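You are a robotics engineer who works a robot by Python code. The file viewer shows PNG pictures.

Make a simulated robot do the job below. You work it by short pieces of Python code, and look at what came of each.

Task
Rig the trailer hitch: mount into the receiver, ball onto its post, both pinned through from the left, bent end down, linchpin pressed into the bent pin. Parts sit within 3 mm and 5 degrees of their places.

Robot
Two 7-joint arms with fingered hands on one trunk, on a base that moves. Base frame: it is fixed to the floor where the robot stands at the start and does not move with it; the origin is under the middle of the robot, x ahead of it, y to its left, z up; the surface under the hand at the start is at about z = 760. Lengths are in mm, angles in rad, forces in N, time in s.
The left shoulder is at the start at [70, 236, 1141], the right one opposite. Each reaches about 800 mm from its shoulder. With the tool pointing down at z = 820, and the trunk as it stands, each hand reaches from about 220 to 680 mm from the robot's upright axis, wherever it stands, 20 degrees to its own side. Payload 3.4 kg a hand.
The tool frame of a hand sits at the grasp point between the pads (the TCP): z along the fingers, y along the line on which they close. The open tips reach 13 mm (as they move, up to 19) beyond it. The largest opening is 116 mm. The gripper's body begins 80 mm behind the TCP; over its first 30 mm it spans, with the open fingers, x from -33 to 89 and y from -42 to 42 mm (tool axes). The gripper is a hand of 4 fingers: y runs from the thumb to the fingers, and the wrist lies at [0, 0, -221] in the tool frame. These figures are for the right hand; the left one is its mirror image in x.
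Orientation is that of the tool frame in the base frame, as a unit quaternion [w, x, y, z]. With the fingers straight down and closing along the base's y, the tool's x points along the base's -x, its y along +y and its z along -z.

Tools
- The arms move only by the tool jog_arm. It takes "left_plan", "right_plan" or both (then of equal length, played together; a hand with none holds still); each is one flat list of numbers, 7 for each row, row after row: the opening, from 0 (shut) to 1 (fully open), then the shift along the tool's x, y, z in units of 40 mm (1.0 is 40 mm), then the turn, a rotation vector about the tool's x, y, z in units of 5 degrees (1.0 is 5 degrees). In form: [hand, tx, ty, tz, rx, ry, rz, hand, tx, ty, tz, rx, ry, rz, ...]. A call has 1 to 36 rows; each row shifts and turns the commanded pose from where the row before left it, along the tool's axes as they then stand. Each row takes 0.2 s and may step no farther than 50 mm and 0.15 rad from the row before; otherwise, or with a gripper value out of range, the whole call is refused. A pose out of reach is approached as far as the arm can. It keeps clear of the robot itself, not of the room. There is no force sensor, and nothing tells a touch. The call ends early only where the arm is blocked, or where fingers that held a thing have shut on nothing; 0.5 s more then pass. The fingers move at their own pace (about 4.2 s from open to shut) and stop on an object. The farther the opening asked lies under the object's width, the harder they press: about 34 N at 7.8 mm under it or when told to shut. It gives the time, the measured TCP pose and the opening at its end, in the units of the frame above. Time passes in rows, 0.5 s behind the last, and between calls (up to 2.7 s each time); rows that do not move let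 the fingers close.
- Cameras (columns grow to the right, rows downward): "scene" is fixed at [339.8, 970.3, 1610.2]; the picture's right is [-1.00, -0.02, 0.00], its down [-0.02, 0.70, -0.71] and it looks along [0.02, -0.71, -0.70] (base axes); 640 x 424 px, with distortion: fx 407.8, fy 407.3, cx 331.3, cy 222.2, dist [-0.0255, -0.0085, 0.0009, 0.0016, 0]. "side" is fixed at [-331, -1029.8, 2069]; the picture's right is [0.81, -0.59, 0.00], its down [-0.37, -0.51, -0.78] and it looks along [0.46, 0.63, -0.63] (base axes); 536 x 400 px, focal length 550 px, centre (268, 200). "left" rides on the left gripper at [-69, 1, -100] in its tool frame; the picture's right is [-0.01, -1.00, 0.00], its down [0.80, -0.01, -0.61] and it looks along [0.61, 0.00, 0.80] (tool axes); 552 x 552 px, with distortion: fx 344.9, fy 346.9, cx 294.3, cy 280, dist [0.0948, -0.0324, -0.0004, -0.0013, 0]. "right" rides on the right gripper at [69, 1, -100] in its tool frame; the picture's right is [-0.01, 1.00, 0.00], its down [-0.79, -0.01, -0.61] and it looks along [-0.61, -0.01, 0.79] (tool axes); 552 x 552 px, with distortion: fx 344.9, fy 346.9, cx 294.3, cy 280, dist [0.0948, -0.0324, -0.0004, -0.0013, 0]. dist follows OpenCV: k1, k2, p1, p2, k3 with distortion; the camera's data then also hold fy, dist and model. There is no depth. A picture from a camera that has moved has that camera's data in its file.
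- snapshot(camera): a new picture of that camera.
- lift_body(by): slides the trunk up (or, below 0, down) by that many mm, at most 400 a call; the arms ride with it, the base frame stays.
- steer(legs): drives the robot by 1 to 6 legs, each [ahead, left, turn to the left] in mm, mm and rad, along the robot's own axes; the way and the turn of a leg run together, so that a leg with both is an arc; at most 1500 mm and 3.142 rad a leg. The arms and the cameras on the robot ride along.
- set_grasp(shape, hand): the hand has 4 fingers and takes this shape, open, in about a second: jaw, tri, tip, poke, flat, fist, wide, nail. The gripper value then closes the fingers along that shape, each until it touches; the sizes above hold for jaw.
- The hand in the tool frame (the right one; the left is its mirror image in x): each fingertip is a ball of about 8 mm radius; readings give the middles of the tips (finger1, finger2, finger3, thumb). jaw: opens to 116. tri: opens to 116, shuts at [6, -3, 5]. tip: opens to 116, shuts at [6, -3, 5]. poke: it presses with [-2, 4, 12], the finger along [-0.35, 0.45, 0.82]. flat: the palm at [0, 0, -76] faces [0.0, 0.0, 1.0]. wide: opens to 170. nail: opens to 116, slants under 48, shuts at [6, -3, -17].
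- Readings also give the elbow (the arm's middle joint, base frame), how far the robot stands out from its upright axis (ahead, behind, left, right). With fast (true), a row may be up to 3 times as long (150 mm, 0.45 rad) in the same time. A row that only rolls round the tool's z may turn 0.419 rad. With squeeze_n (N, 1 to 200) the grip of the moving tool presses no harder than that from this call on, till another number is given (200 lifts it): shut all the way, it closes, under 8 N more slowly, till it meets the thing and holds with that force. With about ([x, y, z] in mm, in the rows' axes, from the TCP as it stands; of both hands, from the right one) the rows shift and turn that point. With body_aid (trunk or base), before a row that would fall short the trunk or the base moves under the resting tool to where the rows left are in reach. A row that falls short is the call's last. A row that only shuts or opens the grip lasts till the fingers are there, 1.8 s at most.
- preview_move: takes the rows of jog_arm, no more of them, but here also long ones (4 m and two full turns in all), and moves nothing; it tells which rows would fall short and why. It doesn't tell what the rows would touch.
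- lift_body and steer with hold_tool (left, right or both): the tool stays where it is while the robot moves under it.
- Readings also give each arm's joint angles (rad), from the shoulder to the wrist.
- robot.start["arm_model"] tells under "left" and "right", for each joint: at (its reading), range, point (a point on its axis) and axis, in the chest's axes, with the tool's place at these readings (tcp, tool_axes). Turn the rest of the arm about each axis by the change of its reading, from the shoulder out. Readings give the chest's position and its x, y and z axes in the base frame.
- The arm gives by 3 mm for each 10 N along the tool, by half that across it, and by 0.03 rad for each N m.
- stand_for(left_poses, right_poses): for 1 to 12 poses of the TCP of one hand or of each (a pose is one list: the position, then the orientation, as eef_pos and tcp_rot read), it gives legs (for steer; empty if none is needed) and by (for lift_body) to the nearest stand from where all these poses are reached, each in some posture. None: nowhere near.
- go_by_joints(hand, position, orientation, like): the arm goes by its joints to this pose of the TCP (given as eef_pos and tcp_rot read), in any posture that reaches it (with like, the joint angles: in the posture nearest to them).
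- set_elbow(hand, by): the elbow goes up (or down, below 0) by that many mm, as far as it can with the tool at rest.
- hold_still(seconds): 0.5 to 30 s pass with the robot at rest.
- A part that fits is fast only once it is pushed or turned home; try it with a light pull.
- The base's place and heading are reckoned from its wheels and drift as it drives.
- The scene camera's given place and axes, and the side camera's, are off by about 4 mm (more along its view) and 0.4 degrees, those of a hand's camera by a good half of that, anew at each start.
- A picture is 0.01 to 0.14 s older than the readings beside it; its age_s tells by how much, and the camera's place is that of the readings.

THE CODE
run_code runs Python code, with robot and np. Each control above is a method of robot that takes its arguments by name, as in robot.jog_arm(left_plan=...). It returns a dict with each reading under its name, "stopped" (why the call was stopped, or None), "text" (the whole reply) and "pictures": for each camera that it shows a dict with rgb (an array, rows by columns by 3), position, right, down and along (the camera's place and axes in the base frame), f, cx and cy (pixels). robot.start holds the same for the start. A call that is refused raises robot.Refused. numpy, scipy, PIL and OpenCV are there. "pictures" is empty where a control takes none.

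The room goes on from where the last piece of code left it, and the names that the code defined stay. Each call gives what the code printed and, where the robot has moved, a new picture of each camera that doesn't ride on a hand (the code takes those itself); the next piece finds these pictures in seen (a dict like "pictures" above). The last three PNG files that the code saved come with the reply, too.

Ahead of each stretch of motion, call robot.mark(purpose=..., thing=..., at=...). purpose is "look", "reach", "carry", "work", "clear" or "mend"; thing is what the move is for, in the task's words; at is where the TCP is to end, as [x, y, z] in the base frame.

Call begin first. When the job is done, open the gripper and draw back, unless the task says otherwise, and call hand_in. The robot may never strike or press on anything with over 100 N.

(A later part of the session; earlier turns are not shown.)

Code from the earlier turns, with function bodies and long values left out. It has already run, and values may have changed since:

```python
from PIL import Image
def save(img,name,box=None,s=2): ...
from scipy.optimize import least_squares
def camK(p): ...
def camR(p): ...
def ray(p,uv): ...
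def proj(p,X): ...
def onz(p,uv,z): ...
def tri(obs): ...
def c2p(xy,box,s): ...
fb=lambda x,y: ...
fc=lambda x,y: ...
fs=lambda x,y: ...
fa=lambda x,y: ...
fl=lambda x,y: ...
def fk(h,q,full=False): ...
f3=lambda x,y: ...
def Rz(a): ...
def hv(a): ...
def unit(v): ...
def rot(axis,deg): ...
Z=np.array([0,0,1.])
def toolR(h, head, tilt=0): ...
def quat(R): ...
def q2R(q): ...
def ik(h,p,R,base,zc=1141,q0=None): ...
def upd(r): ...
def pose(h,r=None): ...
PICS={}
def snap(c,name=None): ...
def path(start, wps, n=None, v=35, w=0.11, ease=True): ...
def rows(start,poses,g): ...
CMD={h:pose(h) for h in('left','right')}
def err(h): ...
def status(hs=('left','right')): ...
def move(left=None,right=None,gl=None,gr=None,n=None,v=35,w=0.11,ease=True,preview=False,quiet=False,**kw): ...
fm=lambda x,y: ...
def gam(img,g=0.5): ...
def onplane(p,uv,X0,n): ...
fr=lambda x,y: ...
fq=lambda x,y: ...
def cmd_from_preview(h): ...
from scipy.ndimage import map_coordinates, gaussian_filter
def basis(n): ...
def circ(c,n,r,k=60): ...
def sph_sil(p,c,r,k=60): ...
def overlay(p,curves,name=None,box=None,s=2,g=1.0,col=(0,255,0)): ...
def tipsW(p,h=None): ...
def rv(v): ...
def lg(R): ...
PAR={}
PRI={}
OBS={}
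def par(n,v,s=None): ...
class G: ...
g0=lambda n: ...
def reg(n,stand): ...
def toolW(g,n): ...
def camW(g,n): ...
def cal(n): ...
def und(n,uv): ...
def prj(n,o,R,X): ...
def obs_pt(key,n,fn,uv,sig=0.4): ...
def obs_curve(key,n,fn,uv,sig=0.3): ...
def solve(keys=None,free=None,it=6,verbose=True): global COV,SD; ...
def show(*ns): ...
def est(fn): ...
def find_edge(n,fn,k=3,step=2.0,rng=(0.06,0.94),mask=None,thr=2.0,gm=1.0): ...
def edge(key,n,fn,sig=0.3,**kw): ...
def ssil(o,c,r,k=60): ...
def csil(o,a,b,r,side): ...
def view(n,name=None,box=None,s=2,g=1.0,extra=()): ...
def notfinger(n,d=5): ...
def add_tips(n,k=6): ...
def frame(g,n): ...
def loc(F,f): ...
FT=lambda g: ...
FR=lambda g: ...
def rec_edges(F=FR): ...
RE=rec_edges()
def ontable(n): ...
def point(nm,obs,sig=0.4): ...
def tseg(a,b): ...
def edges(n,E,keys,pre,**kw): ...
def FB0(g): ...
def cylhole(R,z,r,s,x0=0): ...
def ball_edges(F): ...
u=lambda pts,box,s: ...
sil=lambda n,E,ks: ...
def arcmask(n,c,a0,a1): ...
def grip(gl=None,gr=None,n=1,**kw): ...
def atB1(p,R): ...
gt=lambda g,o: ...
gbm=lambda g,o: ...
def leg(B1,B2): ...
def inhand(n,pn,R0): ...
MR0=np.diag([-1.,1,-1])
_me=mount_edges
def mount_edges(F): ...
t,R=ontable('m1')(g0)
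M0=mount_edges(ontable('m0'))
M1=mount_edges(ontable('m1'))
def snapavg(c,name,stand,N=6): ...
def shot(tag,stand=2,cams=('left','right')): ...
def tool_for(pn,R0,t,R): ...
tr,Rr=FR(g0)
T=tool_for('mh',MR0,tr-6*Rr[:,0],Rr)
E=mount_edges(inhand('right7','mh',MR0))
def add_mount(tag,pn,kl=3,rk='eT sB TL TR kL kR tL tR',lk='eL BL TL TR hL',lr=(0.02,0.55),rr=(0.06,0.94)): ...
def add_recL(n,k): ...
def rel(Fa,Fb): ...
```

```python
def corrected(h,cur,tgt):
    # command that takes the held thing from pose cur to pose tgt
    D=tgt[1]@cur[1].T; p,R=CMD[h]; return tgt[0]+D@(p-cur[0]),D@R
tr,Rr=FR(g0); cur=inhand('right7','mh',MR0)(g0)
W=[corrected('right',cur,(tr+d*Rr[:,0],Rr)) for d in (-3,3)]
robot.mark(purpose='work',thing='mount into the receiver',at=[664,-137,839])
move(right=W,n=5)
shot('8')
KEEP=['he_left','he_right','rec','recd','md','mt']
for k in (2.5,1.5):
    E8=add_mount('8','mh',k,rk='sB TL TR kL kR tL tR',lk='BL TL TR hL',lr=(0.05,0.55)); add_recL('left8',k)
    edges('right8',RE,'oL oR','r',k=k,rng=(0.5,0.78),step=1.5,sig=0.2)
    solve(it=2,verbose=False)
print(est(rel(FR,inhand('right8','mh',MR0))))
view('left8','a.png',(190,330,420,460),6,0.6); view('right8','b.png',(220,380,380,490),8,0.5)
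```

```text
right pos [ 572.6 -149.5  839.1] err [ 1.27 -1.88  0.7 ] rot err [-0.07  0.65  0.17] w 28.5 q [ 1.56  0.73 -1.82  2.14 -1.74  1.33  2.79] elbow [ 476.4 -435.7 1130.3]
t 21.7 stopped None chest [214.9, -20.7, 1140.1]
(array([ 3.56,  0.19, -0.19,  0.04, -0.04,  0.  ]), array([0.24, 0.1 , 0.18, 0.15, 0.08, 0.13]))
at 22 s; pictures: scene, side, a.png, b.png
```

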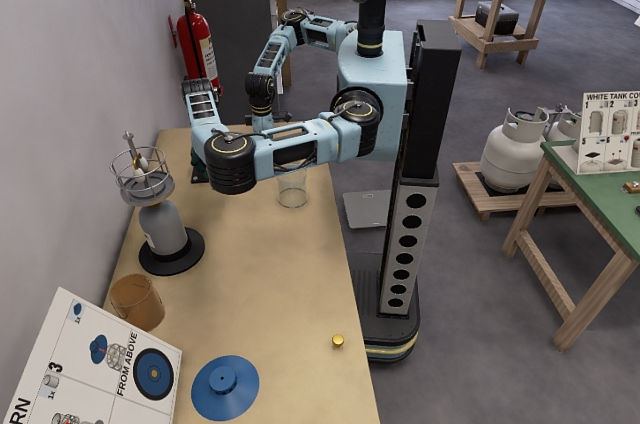

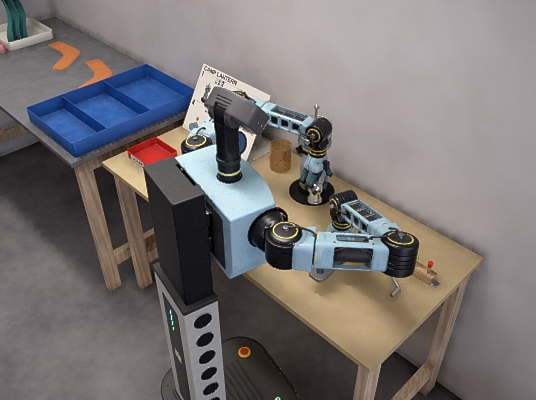

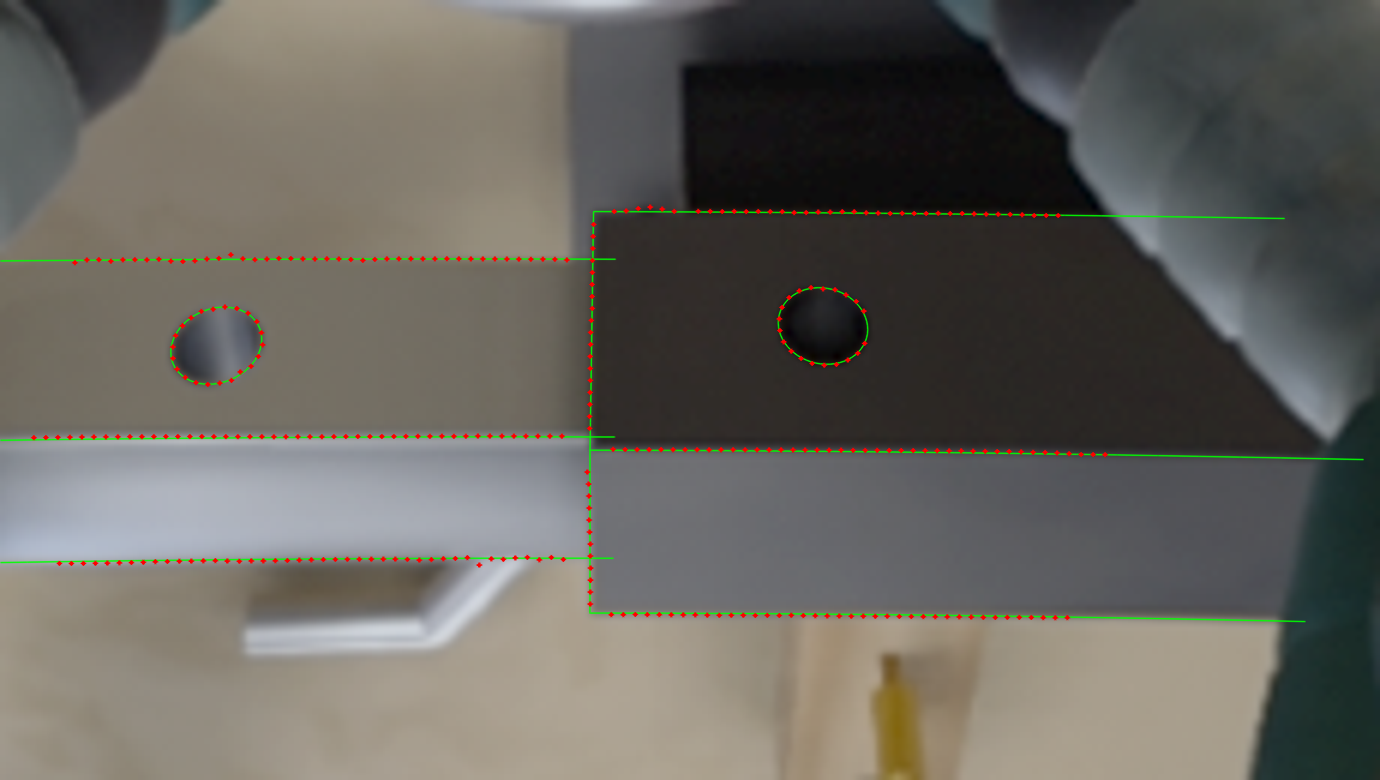

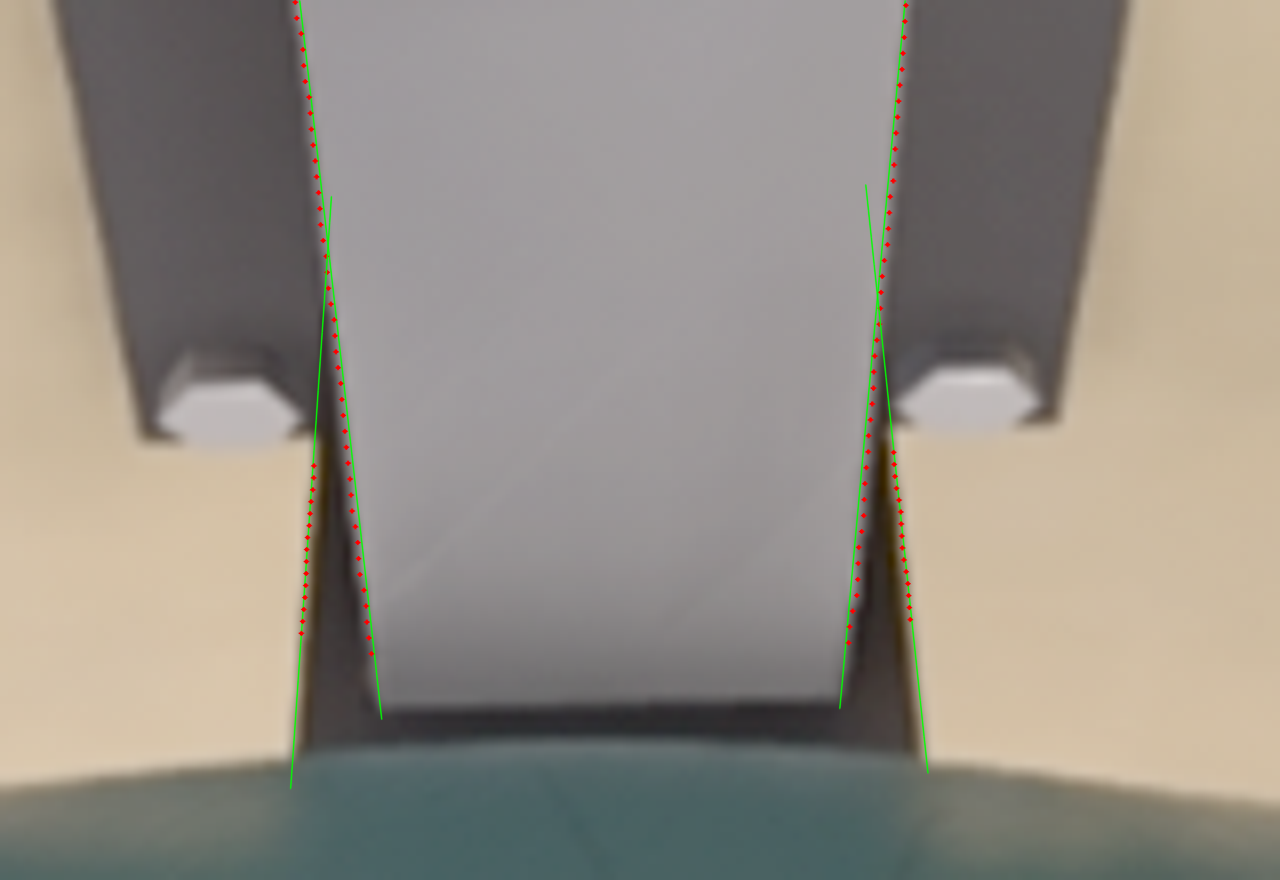

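```python
tr,Rr=FR(g0); ax=Rr[:,0]
def shift(h,d): return (CMD[h][0]+np.array(d,float),CMD[h][1])
move(right=[shift('right',86*ax)],v=9)
shot('9')
par('mh9',PAR['mh'],[0.5,0.5,0.5,0.5,0.5,0.3])
E=mount_edges(inhand('right9','mh',MR0))
print(rel(FR,inhand('right9','mh',MR0))(g0))
overlay(cal('left9'),sil('left9',RE,'oT oL TL TR BL')+sil('left9',E,'sT sB TL TR BL pT'),'a.png',(150,310,420,470),5,0.6)
overlay(cal('right9'),sil('right9',RE,'oT oL oR iT TL TR fT')+sil('right9',E,'sB TL TR kL kR'),'b.png',None,2,0.6)
```

```text
right pos [ 656.8 -135.5  838.2] err [ 0.35 -0.15 -0.2 ] rot err [-0.07  0.65  0.17] w 28.5 q [ 1.56  0.56 -1.79  1.78 -1.64  1.33  2.58] elbow [ 503.4 -397.9 1129.4]
t 24.8 stopped None chest [215.4, -20.3, 1137.3]
[88.34  1.28 -0.62  0.06 -0.01 -0.04]
at 25 s; pictures: scene, side, a.png, b.png
```

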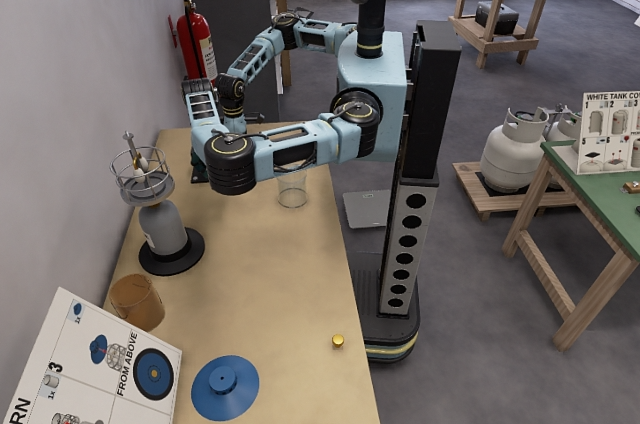

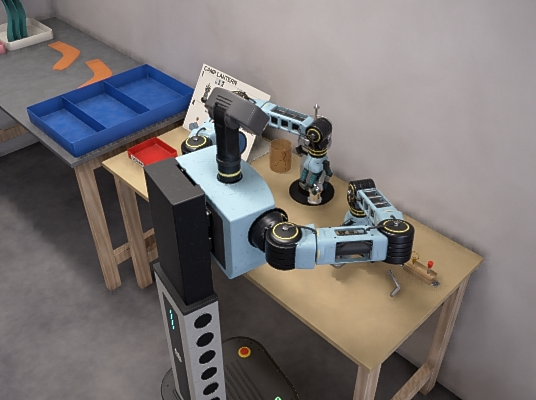

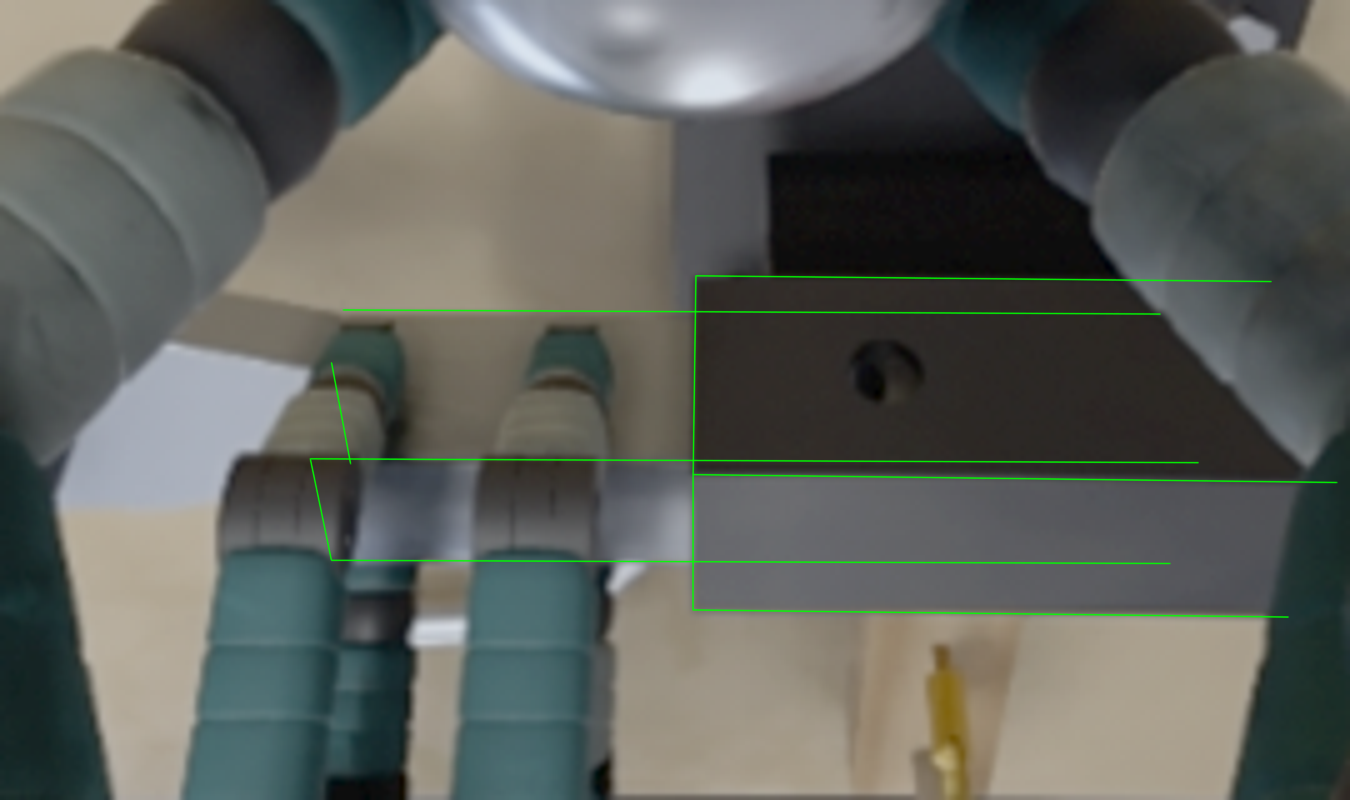

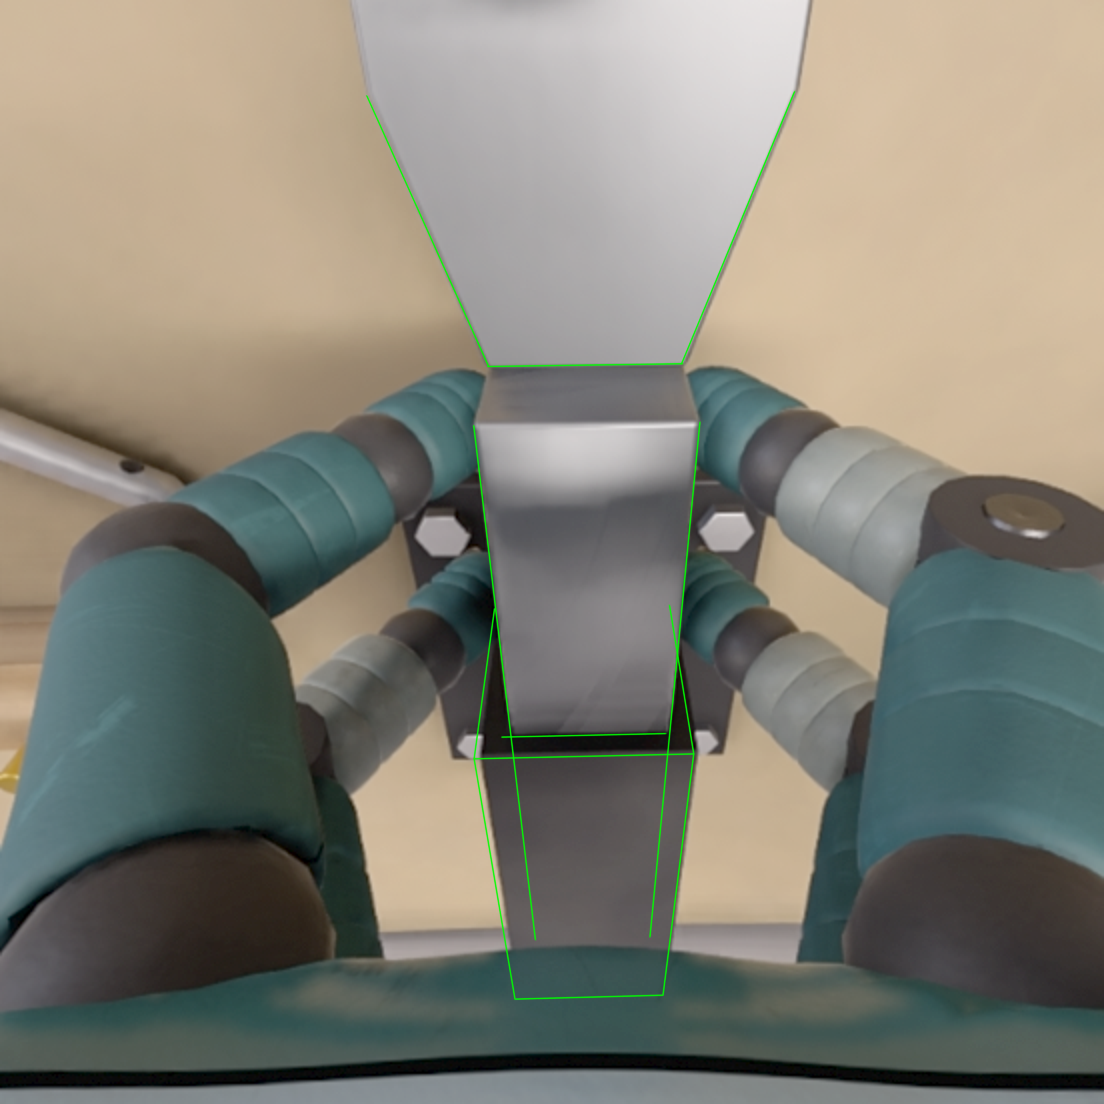

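```python
def add9(tag,k):
    E=add_mount(tag,'mh',k,rk='sB TL TR kL kR tL tR',lk='',rr=(0.68,0.95)); add_recL('left'+tag,k)
    edge('mBL','left'+tag,E['BL'],k=k,rng=(0.66,0.97),mask=notfinger('left'+tag,3)); edge('mkL','left'+tag,E['kL'],k=k,rng=(0.25,0.8))
    edges('right'+tag,RE,'oT','r',k=k,thr=1); edges('right'+tag,RE,'TL TR','r',k=k,rng=(0.05,0.6)); return E
point('bNL',[('right9',fl(726,531))],0.6); point('bNR',[('right9',fl(443,536))],0.6)
for k in (3,1.5): E9=add9('9',k); solve(it=2,verbose=False)
print(est(rel(FR,inhand('right9','mh',MR0)))); show('rec','recd','md','mh')
print('to go',est(lambda g:[g('recd')[3]+g('md')[2]-rel(FR,inhand('right9','mh',MR0))(g)[0]]))
a=overlay(cal('left9'),[],None,(312,370,342,398),22,0.45); b=overlay(cal('left9'),sil('left9',RE,'hL')+sil('left9',E9,'hL'),None,(312,370,342,398),22,0.45)
Image.fromarray(np.clip(np.hstack([a,b])*1.8,0,255).astype(np.uint8)).save('a.png')
```

```text
(array([88.65,  0.4 , -0.09,  0.09, -0.  , -0.01]), array([0.23, 0.15, 0.19, 0.14, 0.07, 0.1 ]))
rec [ 697.1  -132.15  834.47    0.      0.      8.22] +- [0.27 0.22 0.41 0.   0.   0.11]
recd [ 20.92  16.15 109.55  34.91   6.73] +- [0.03 0.1  0.32 0.15 0.09]
md [ 15.62 155.18  60.46   6.74  -3.44 215.13  11.    32.52   9.11  29.    14.     4.  ] +- [0.03 0.19 0.16 0.08 0.2  0.27 3.   0.51 0.11 5.   5.   2.  ]
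mh [-129.16   -0.69    6.48   -0.94    1.03   -0.03] +- [0.26 0.19 0.39 0.13 0.06 0.07]
to go (array([6.72]), array([0.28]))
at 25 s; pictures: a.png
```

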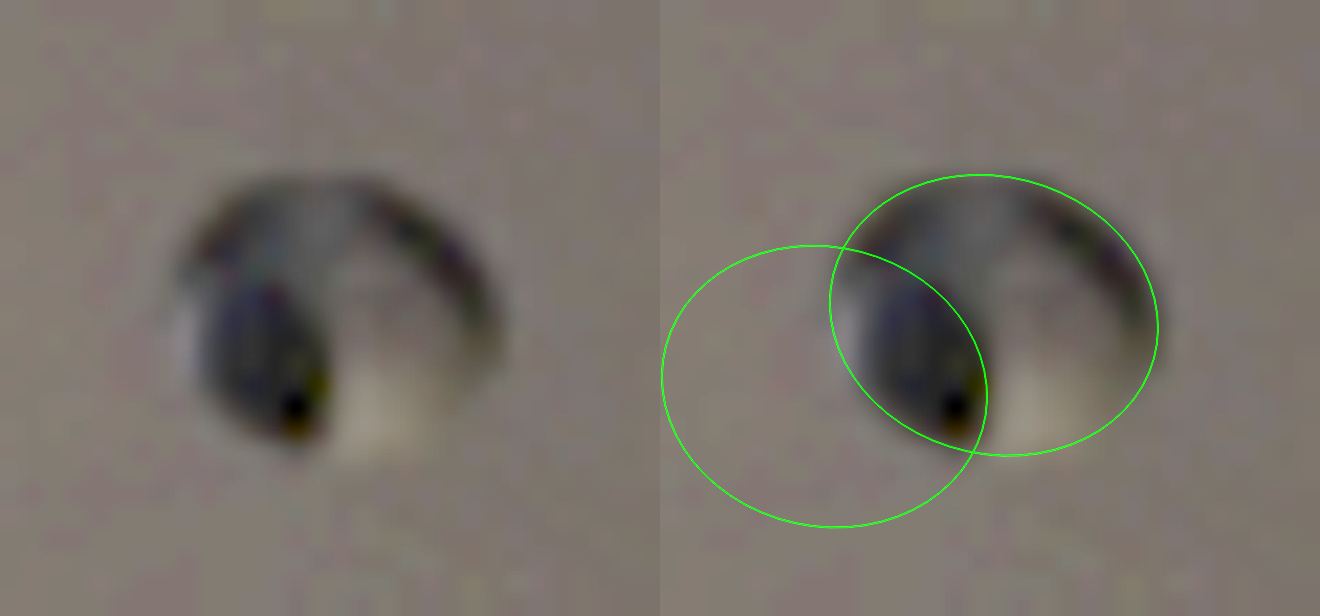

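```python
tr,Rr=FR(g0); ax=Rr[:,0]
move(right=[shift('right',6.65*ax-0.3*Rr[:,1])],n=3)
shot('10')
for k in (3,1.5): E10=add9('10',k); solve(it=2,verbose=False)
print(est(rel(FR,inhand('right10','mh',MR0)))); show('rec','recd','md','mh')
print('to go',est(lambda g:[g('recd')[3]+g('md')[2]-rel(FR,inhand('right10','mh',MR0))(g)[0]]))
a=overlay(cal('left10'),[],None,(312,370,342,398),22,0.45); b=overlay(cal('left10'),sil('left10',RE,'hL')+sil('left10',E10,'hL'),None,(312,370,342,398),22,0.45)
Image.fromarray(np.clip(np.hstack([a,b])*1.8,0,255).astype(np.uint8)).save('a.png'); view('right10','b.png',(170,160,420,490),4,0.6)
```

```text
right pos [ 663.9 -134.6  838.6] err [0.83 0.1  0.2 ] rot err [-0.07  0.65  0.29] w 28.5 q [ 1.56  0.55 -1.78  1.74 -1.63  1.33  2.56] elbow [ 503.9 -395.5 1130.9]
t 26.0 stopped None chest [215.5, -20.2, 1137.3]
(array([96.19,  0.33, -0.23, -0.03, -0.03,  0.09]), array([0.22, 0.14, 0.19, 0.13, 0.07, 0.09]))
rec [ 697.08 -132.    834.47    0.      0.      8.26] +- [0.26 0.2  0.41 0.   0.   0.1 ]
recd [ 20.91  16.14 109.53  34.9    6.75] +- [0.03 0.1  0.31 0.13 0.08]
md [ 15.63 155.21  60.45   6.74  -3.31 215.15  11.    32.55   9.11  29.    14.     4.  ] +- [0.03 0.19 0.16 0.08 0.16 0.28 3.   0.5  0.11 5.   5.   2.  ]
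mh [-129.18   -0.69    6.48   -0.96    1.02   -0.01] +- [0.25 0.19 0.41 0.12 0.05 0.07]
to go (array([-0.84]), array([0.27]))
at 26 s; pictures: scene, side, a.png, b.png
```

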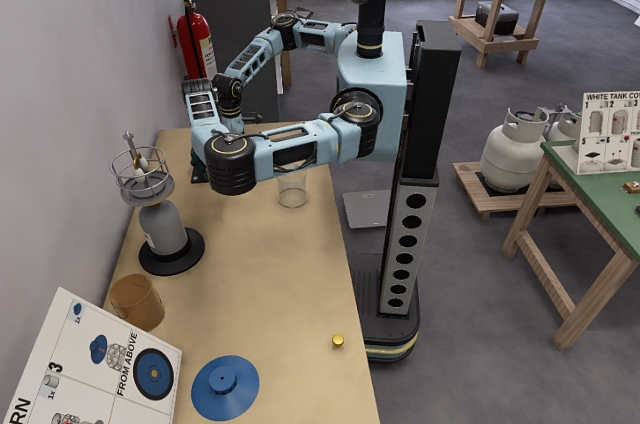

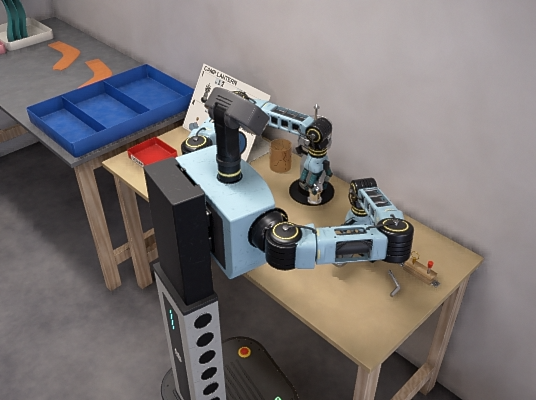

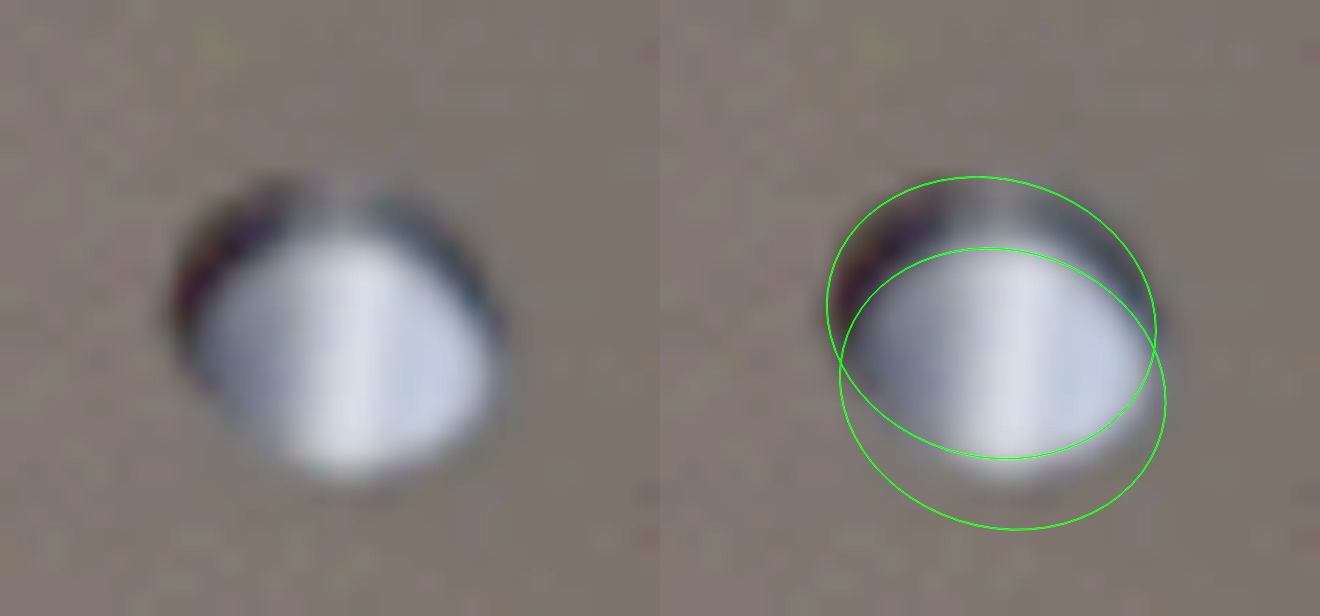

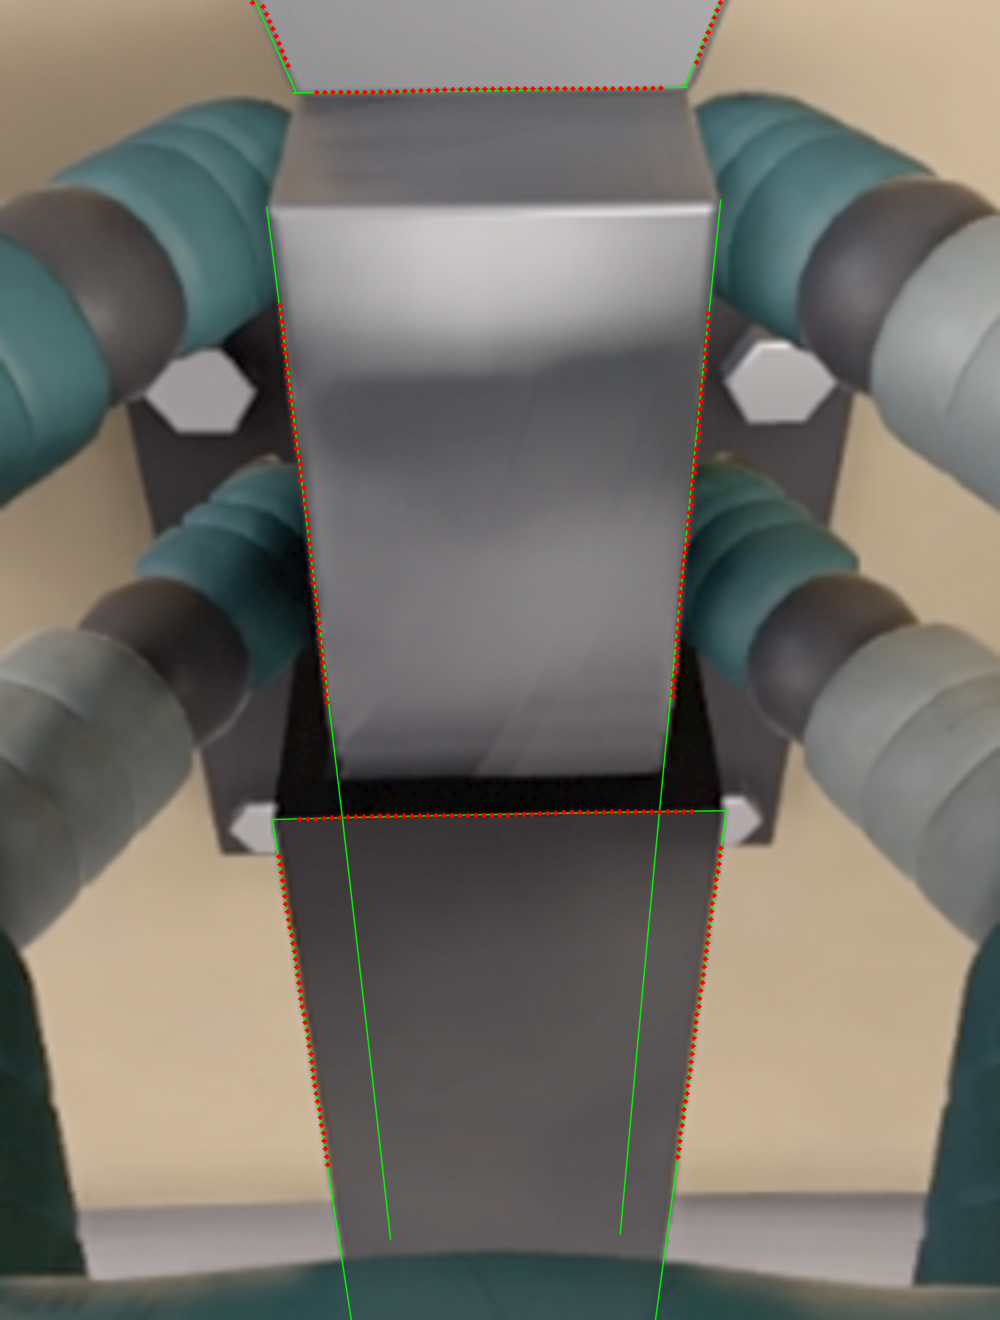

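```python
def imshift(n1,n2,box,d0=(0,0),gm=1.0):
    a=(PICS[n1]['rgb'].mean(2)/255)**gm; b=(PICS[n2]['rgb'].mean(2)/255)**gm
    ys,xs=np.mgrid[box[1]:box[3],box[0]:box[2]]; A=a[ys,xs].ravel()
    f=lambda d:(map_coordinates(b,[ys+d[1],xs+d[0]],order=3).ravel()*d[2]-A)
    return least_squares(f,[d0[0],d0[1],1.],loss='soft_l1',f_scale=0.01,diff_step=None,x_scale=[1,1,0.1]).x
print('rec',imshift('left9','left10',(330,400,400,470)),imshift('left8','left10',(330,400,400,470)))
print('finger',imshift('left9','left10',(240,385,275,425),(10,0)))
print('tongue',imshift('left9','left10',(205,365,235,385),(7,0)))
for n in ['9','10']:
    t,R=toolW(g0,'right'+n); print(proj(cal('left'+n),[t+R@[-19,55,-35],t+R@[19,25,5]]))
print('right oT shift',imshift('right9','right10',(245,372,340,388),(0,-12),0.5))
uv=find_edge('left10',E10['hL'],k=1.5,step=0.8,rng=(0,1),mask=arcmask('left10',E10['hL'](g0).mean(0),20,160),gm=0.6)
par('dx',[0]); 
obs_curve('tmp','left10',lambda g,o:E10['hL'](g)+g('dx')[0]*ax+g('dz')[0]*Z,uv) ; par('dz',[0])
solve([('left10','tmp')],free=['dx','dz']); show('dx','dz'); del OBS[('left10','tmp')]
a=overlay(cal('left10'),[(uv,(255,0,0))],None,(312,370,342,398),22,0.7)
Image.fromarray(np.clip(a*3.,0,255).astype(np.uint8)).save('a.png')
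```

```text
rec [0.01 0.05 1.02] [0.01 0.08 1.01]
finger [9.76 0.18 1.02]
tongue [8.35 0.14 1.02]
[[257.69 400.73]
 [221.47 379.18]]
[[267.46 400.75]
 [229.85 379.31]]
right oT shift [  0.7  -12.29   1.18]
median rms 0.29 worst []
dx [0.14] +- [0.34]
dz [-0.04] +- [0.24]
at 26 s; pictures: a.png
```

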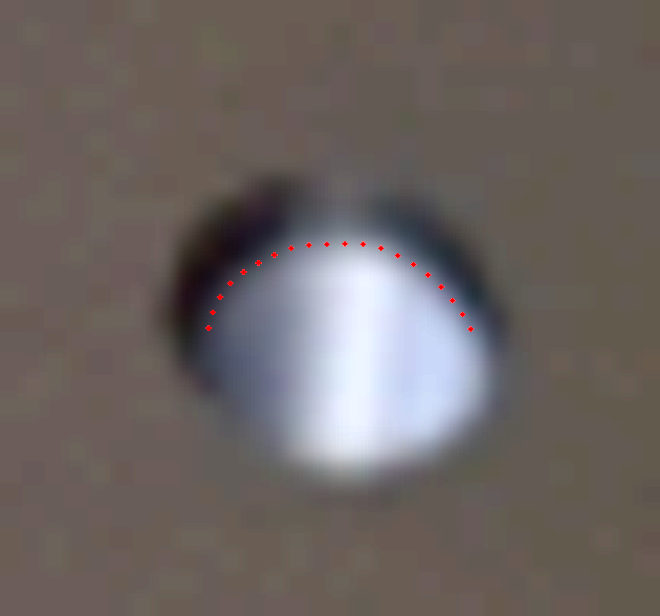

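```python
move(right=[shift('right',-0.9*ax)],n=1)
shot('11')
for k in (3,1.5): E11=add9('11',k); solve(it=2,verbose=False)
print(est(rel(FR,inhand('right11','mh',MR0))))
print('to go',est(lambda g:[g('recd')[3]+g('md')[2]-rel(FR,inhand('right11','mh',MR0))(g)[0]]))
print('tongue',imshift('left10','left11',(213,365,243,385),(-1,0)))
a=overlay(cal('left11'),[],None,(312,370,342,398),22,0.45); b=overlay(cal('left11'),sil('left11',RE,'hL')+sil('left11',E11,'hL'),None,(312,370,342,398),22,0.45)
Image.fromarray(np.clip(np.hstack([a,b])*1.8,0,255).astype(np.uint8)).save('a.png')
```

```text
right pos [ 663.3 -135.5  840.4] err [ 1.12 -0.67  2.  ] rot err [-0.08  0.76  0.29] w 28.5 q [ 1.56  0.55 -1.78  1.75 -1.63  1.33  2.56] elbow [ 502.9 -397.  1127.2]
t 26.9 stopped None chest [215.7, -20.2, 1137.3]
(array([95.18,  0.32, -0.  ,  0.04,  0.03,  0.05]), array([0.22, 0.14, 0.19, 0.13, 0.07, 0.09]))
to go (array([0.14]), array([0.26]))
tongue [-1.47  0.34  1.03]
at 27 s; pictures: scene, side, a.png
```

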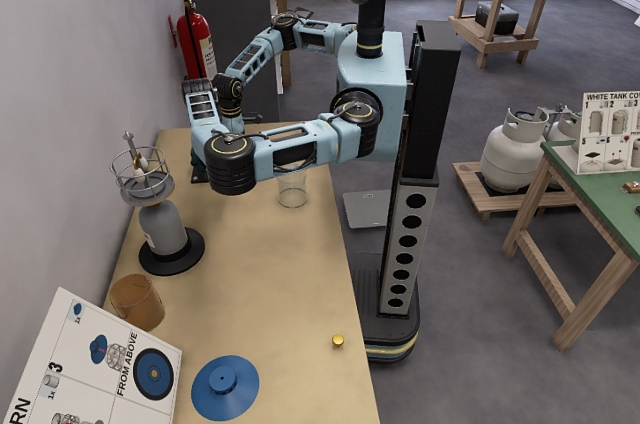

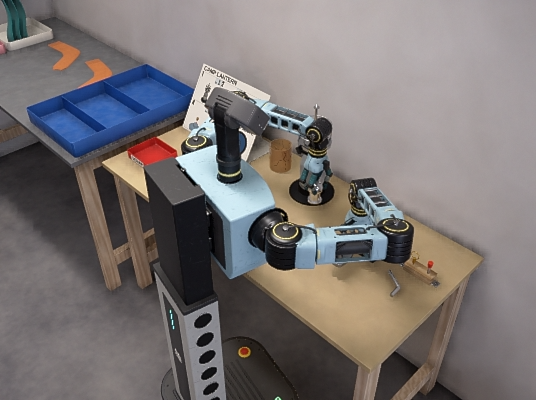

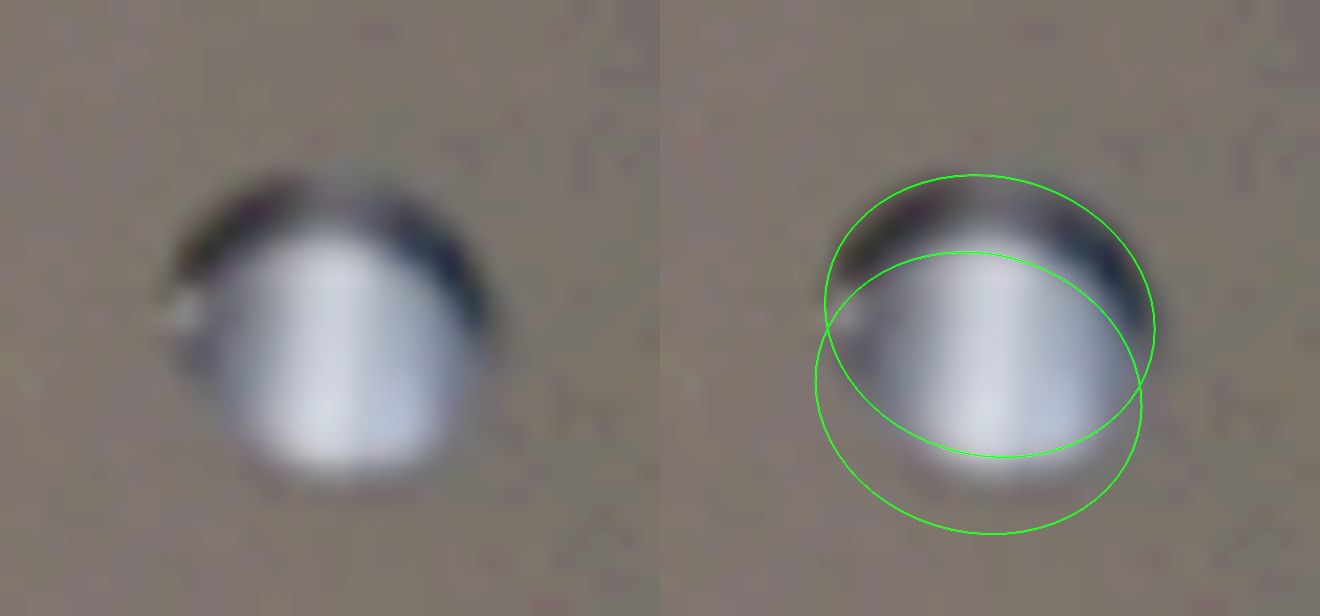

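```python
# radius, shaft length, handle length, bend, hole from knee, hole r, taper length, tip r
par('pd',[6.2,82,45,55,68,2.5,5,4],[0.5,8,8,8,8,1,2,1.5]); par('p0',[688,-320,68])
def FP0(g): v=g('p0'); return np.array([v[0],v[1],g('table')[2]+g('pd')[0]]),Rz(v[2])
def pin_edges(F):
    d=lambda g:g('pd'); E={}
    hd=lambda g:np.array([-np.cos(np.radians(d(g)[3])),np.sin(np.radians(d(g)[3])),0])
    sh=loc(F,lambda g:[[0,0,0],[d(g)[1]-d(g)[6],0,0]]); ha=loc(F,lambda g:[[0,0,0],hd(g)*d(g)[2]])
    for s in (1,-1):
        E['s%+d'%s]=lambda g,o,s=s:csil(o,*sh(g),d(g)[0],s); E['h%+d'%s]=lambda g,o,s=s:csil(o,*ha(g),d(g)[0],s)
    E['tip']=loc(F,lambda g:circ([d(g)[1],0,0],[1,0,0],d(g)[7])); E['tb']=loc(F,lambda g:circ([d(g)[1]-d(g)[6],0,0],[1,0,0],d(g)[0]))
    E['end']=loc(F,lambda g:circ(hd(g)*d(g)[2],hd(g),d(g)[0]))
    def hole(g,s):
        t=np.linspace(0,2*np.pi,40); z=d(g)[5]*np.sin(t); return np.c_[d(g)[4]+d(g)[5]*np.cos(t),s*np.sqrt(d(g)[0]**2-z*z),z]
    E['xi']=loc(F,lambda g:hole(g,1)); E['xo']=loc(F,lambda g:hole(g,-1))
    return E
PE0=pin_edges(FP0)
zp=PAR['table'][2]+6.2
k_,t_,e_=[onz(cal('right0'),fb(*a),zp) for a in [(238,245),(535,343),(173,82)]]; print(k_,t_,e_)
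PAR['p0'][:]=[k_[0],k_[1],np.degrees(np.arctan2(*(t_-k_)[1::-1]))]; PAR['pd'][1]=np.linalg.norm(t_-k_); PAR['pd'][2]=np.linalg.norm(e_-k_)
print(PAR['p0'],PAR['pd'])
ks='s+1 s-1 h+1 h-1 tip end xi'
ims=[overlay(cal(n),sil(n,PE0,ks),None,b,s) for n,b,s in [('right0',(185,180,275,250),8),('right9',(0,160,120,253),6),('right7',(0,180,120,273),6),('left7',(220,390,310,460),8)]]
ims=[i[:558] for i in ims]
Image.fromarray(np.vstack([np.hstack(ims[:2]),np.hstack(ims[2:])])).save('a.png')
save(PICS['right7']['rgb'],'b.png')
```

```text
[ 687.78 -316.76  765.36] [ 716.13 -244.66  765.36] [ 645.25 -324.95  765.36]
[ 687.78 -316.76   68.53] [ 6.2  77.47 43.32 55.   68.    2.5   5.    4.  ]
at 27 s; pictures: a.png, b.png
```

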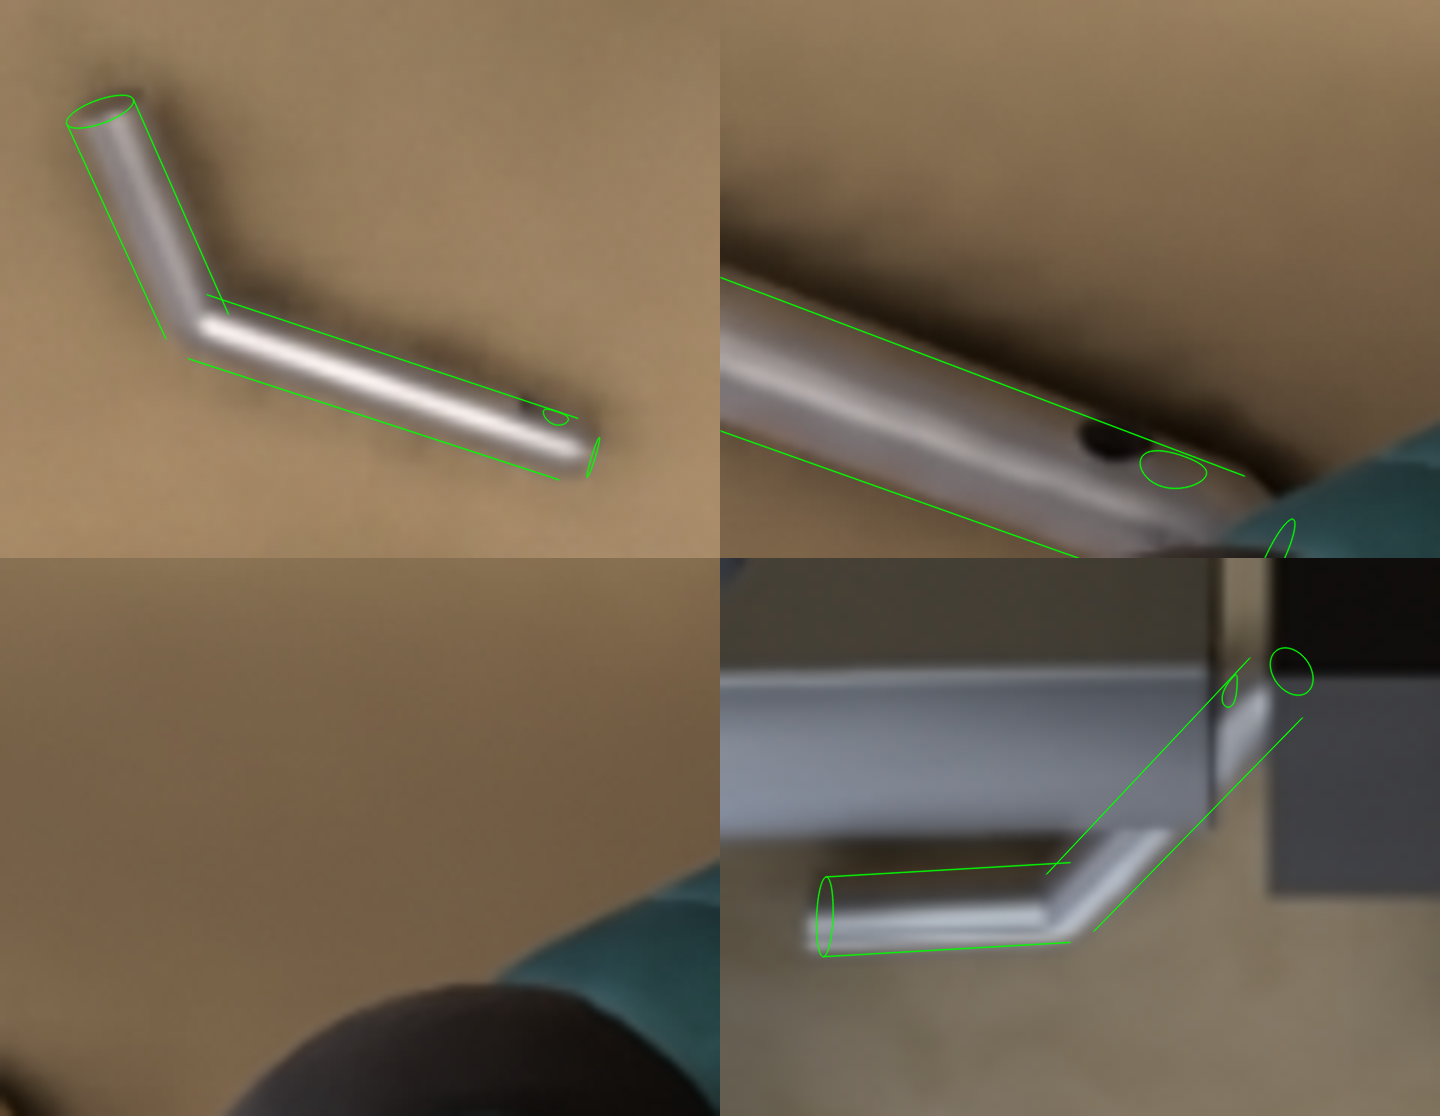

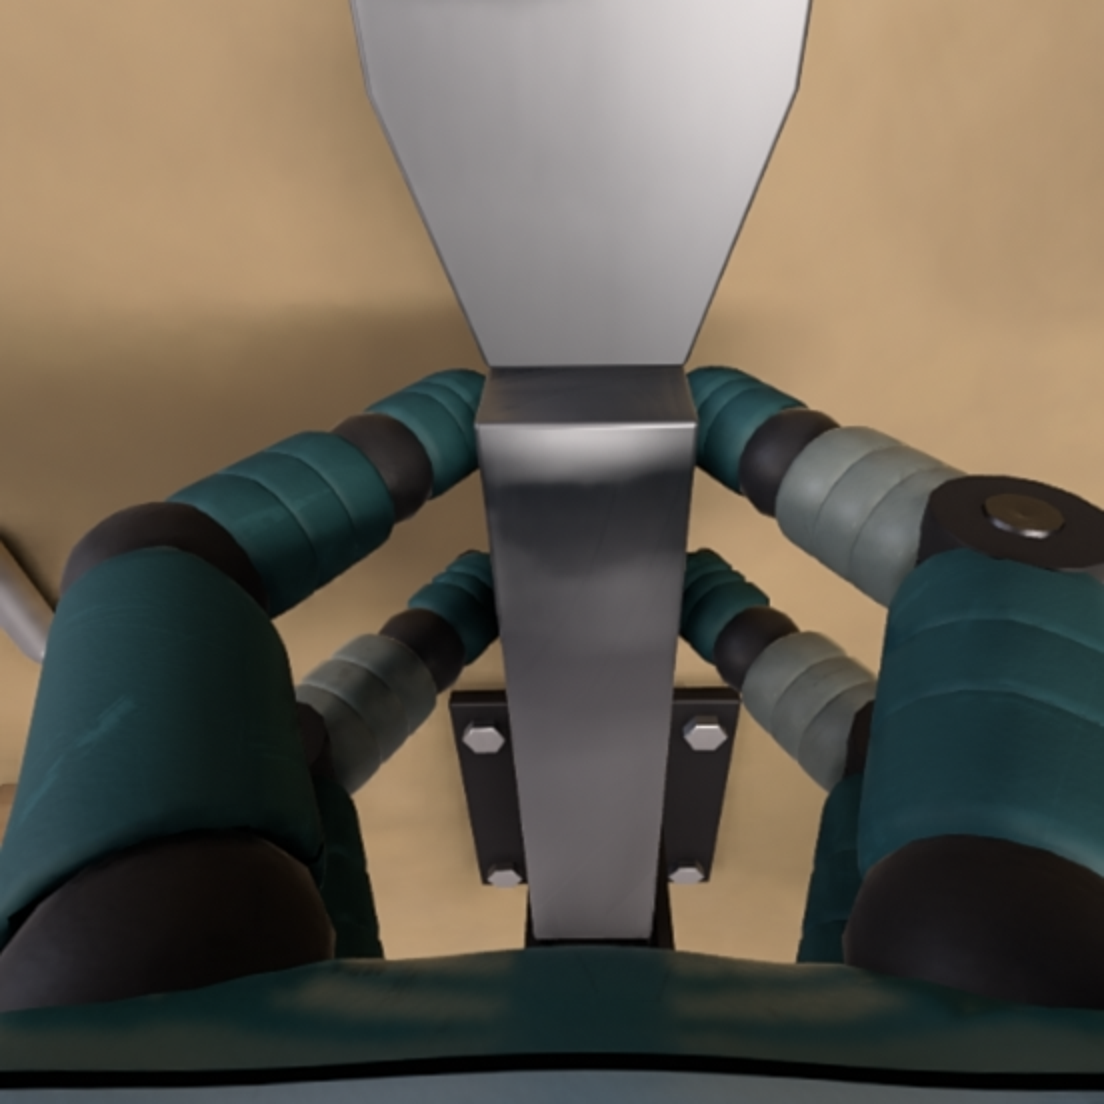

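```python
robot.mark(purpose='clear',thing='mount',at=[663,-135,890])
grip(gr=0.42)
shot('12')
par('m2',[95.2,0.3,0,0,-0.5,0],[2,1,0.6,0.5,0.6,0.7])
def inrec(pn):
    def F(g):
        t,R=FR(g); v=g(pn); return t+R@v[:3],R@rv(v[3:])
    return F
M2=mount_edges(inrec('m2'))
for k in (4,2,1.5):
    for e in 'sB TL TR kL kR tL tR'.split(): edge('m'+e,'right12',M2[e],k=k,rng=(0.68,0.95) if e in('TL','TR') else (0.06,0.94))
    add_recL('left12',min(k,2)); edge('mBL','left12',M2['BL'],k=min(k,2),rng=(0.66,0.97),mask=notfinger('left12',3)); edge('mkL','left12',M2['kL'],k=k,rng=(0.35,0.9))
    edges('right12',RE,'oT','r',k=k,thr=1); edges('right12',RE,'TL TR','r',k=k,rng=(0.05,0.6))
    solve(it=2,verbose=False)
show('m2'); print(PAR['recd'][3]+PAR['md'][2])
a=overlay(cal('left12'),[],None,(312,370,342,398),22,0.45); b=overlay(cal('left12'),sil('left12',RE,'hL')+sil('left12',M2,'hL'),None,(312,370,342,398),22,0.45)
Image.fromarray(np.clip(np.hstack([a,b])*1.8,0,255).astype(np.uint8)).save('a.png'); view('right12','b.png',None,2,0.6)
# ball in the left hand
BR0=np.array([[0,-1.,0],[-1,0,0],[0,0,-1]])
t,R=toolW(g0,'left4'); tb,Rb=FB0(g0); v=np.r_[R.T@(tb-t),lg(BR0.T@R.T@Rb)]; print('at grasp',v)
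par('bh',v,[1,1,0.7,1,1,2])
def add_ball(n,F,k,sph=True):
    E=ball_edges(F); c=F(g0)[0]
    edge('bfl',n,E['fl'],k=k,rng=(0,1),mask=arcmask(n,c,15,165)); edge('bhL',n,E['hL'],k=min(k,2),rng=(0,1),step=1.5)
    if sph: edge('bsp',n,E['sp'],k=k,rng=(0,1),sig=0.8,mask=arcmask(n,c+[0,0,54],215,325))
    return E
for k in (3,2):
    for n in ['left5','left8','left12']: add_ball(n,inhand(n,'bh',BR0),k)
    solve(it=2,verbose=False)
show('bh','bd'); view('left12','c.png',(200,135,375,345),5)
```

```text
right pos [ 662.6 -135.   837.2] err [ 0.42 -0.17 -1.2 ] rot err [0.07 0.31 0.17] w 48.5 q [ 1.55  0.55 -1.79  1.75 -1.64  1.32  2.56] elbow [ 505.7 -397.  1127.7]
t 28.5 stopped None chest [214.1, -19.9, 1137.6]
right [[18.6, 32.8, 4.7], [-18.8, 31.1, 4.4], [-19.0, -32.5, 5.3], [18.8, -31.7, 5.1]]
m2 [95.32  0.68 -0.11 -0.13 -0.3   0.01] +- [0.23 0.3  0.41 0.28 0.15 0.12]
95.31197005479203
at grasp [ 0.37  1.13 58.52  0.31  0.04  1.17]
bh [ 0.57  0.54 58.71  0.86 -0.34  1.51] +- [0.3  0.16 0.54 0.5  0.27 0.39]
bd [24.16  3.73 18.07 54.33 25.03 14.91  4.4   6.9 ] +- [0.11 0.42 0.23 0.64 0.3  0.43 0.07 1.09]
at 28 s; pictures: scene, side, a.png, b.png, c.png
```

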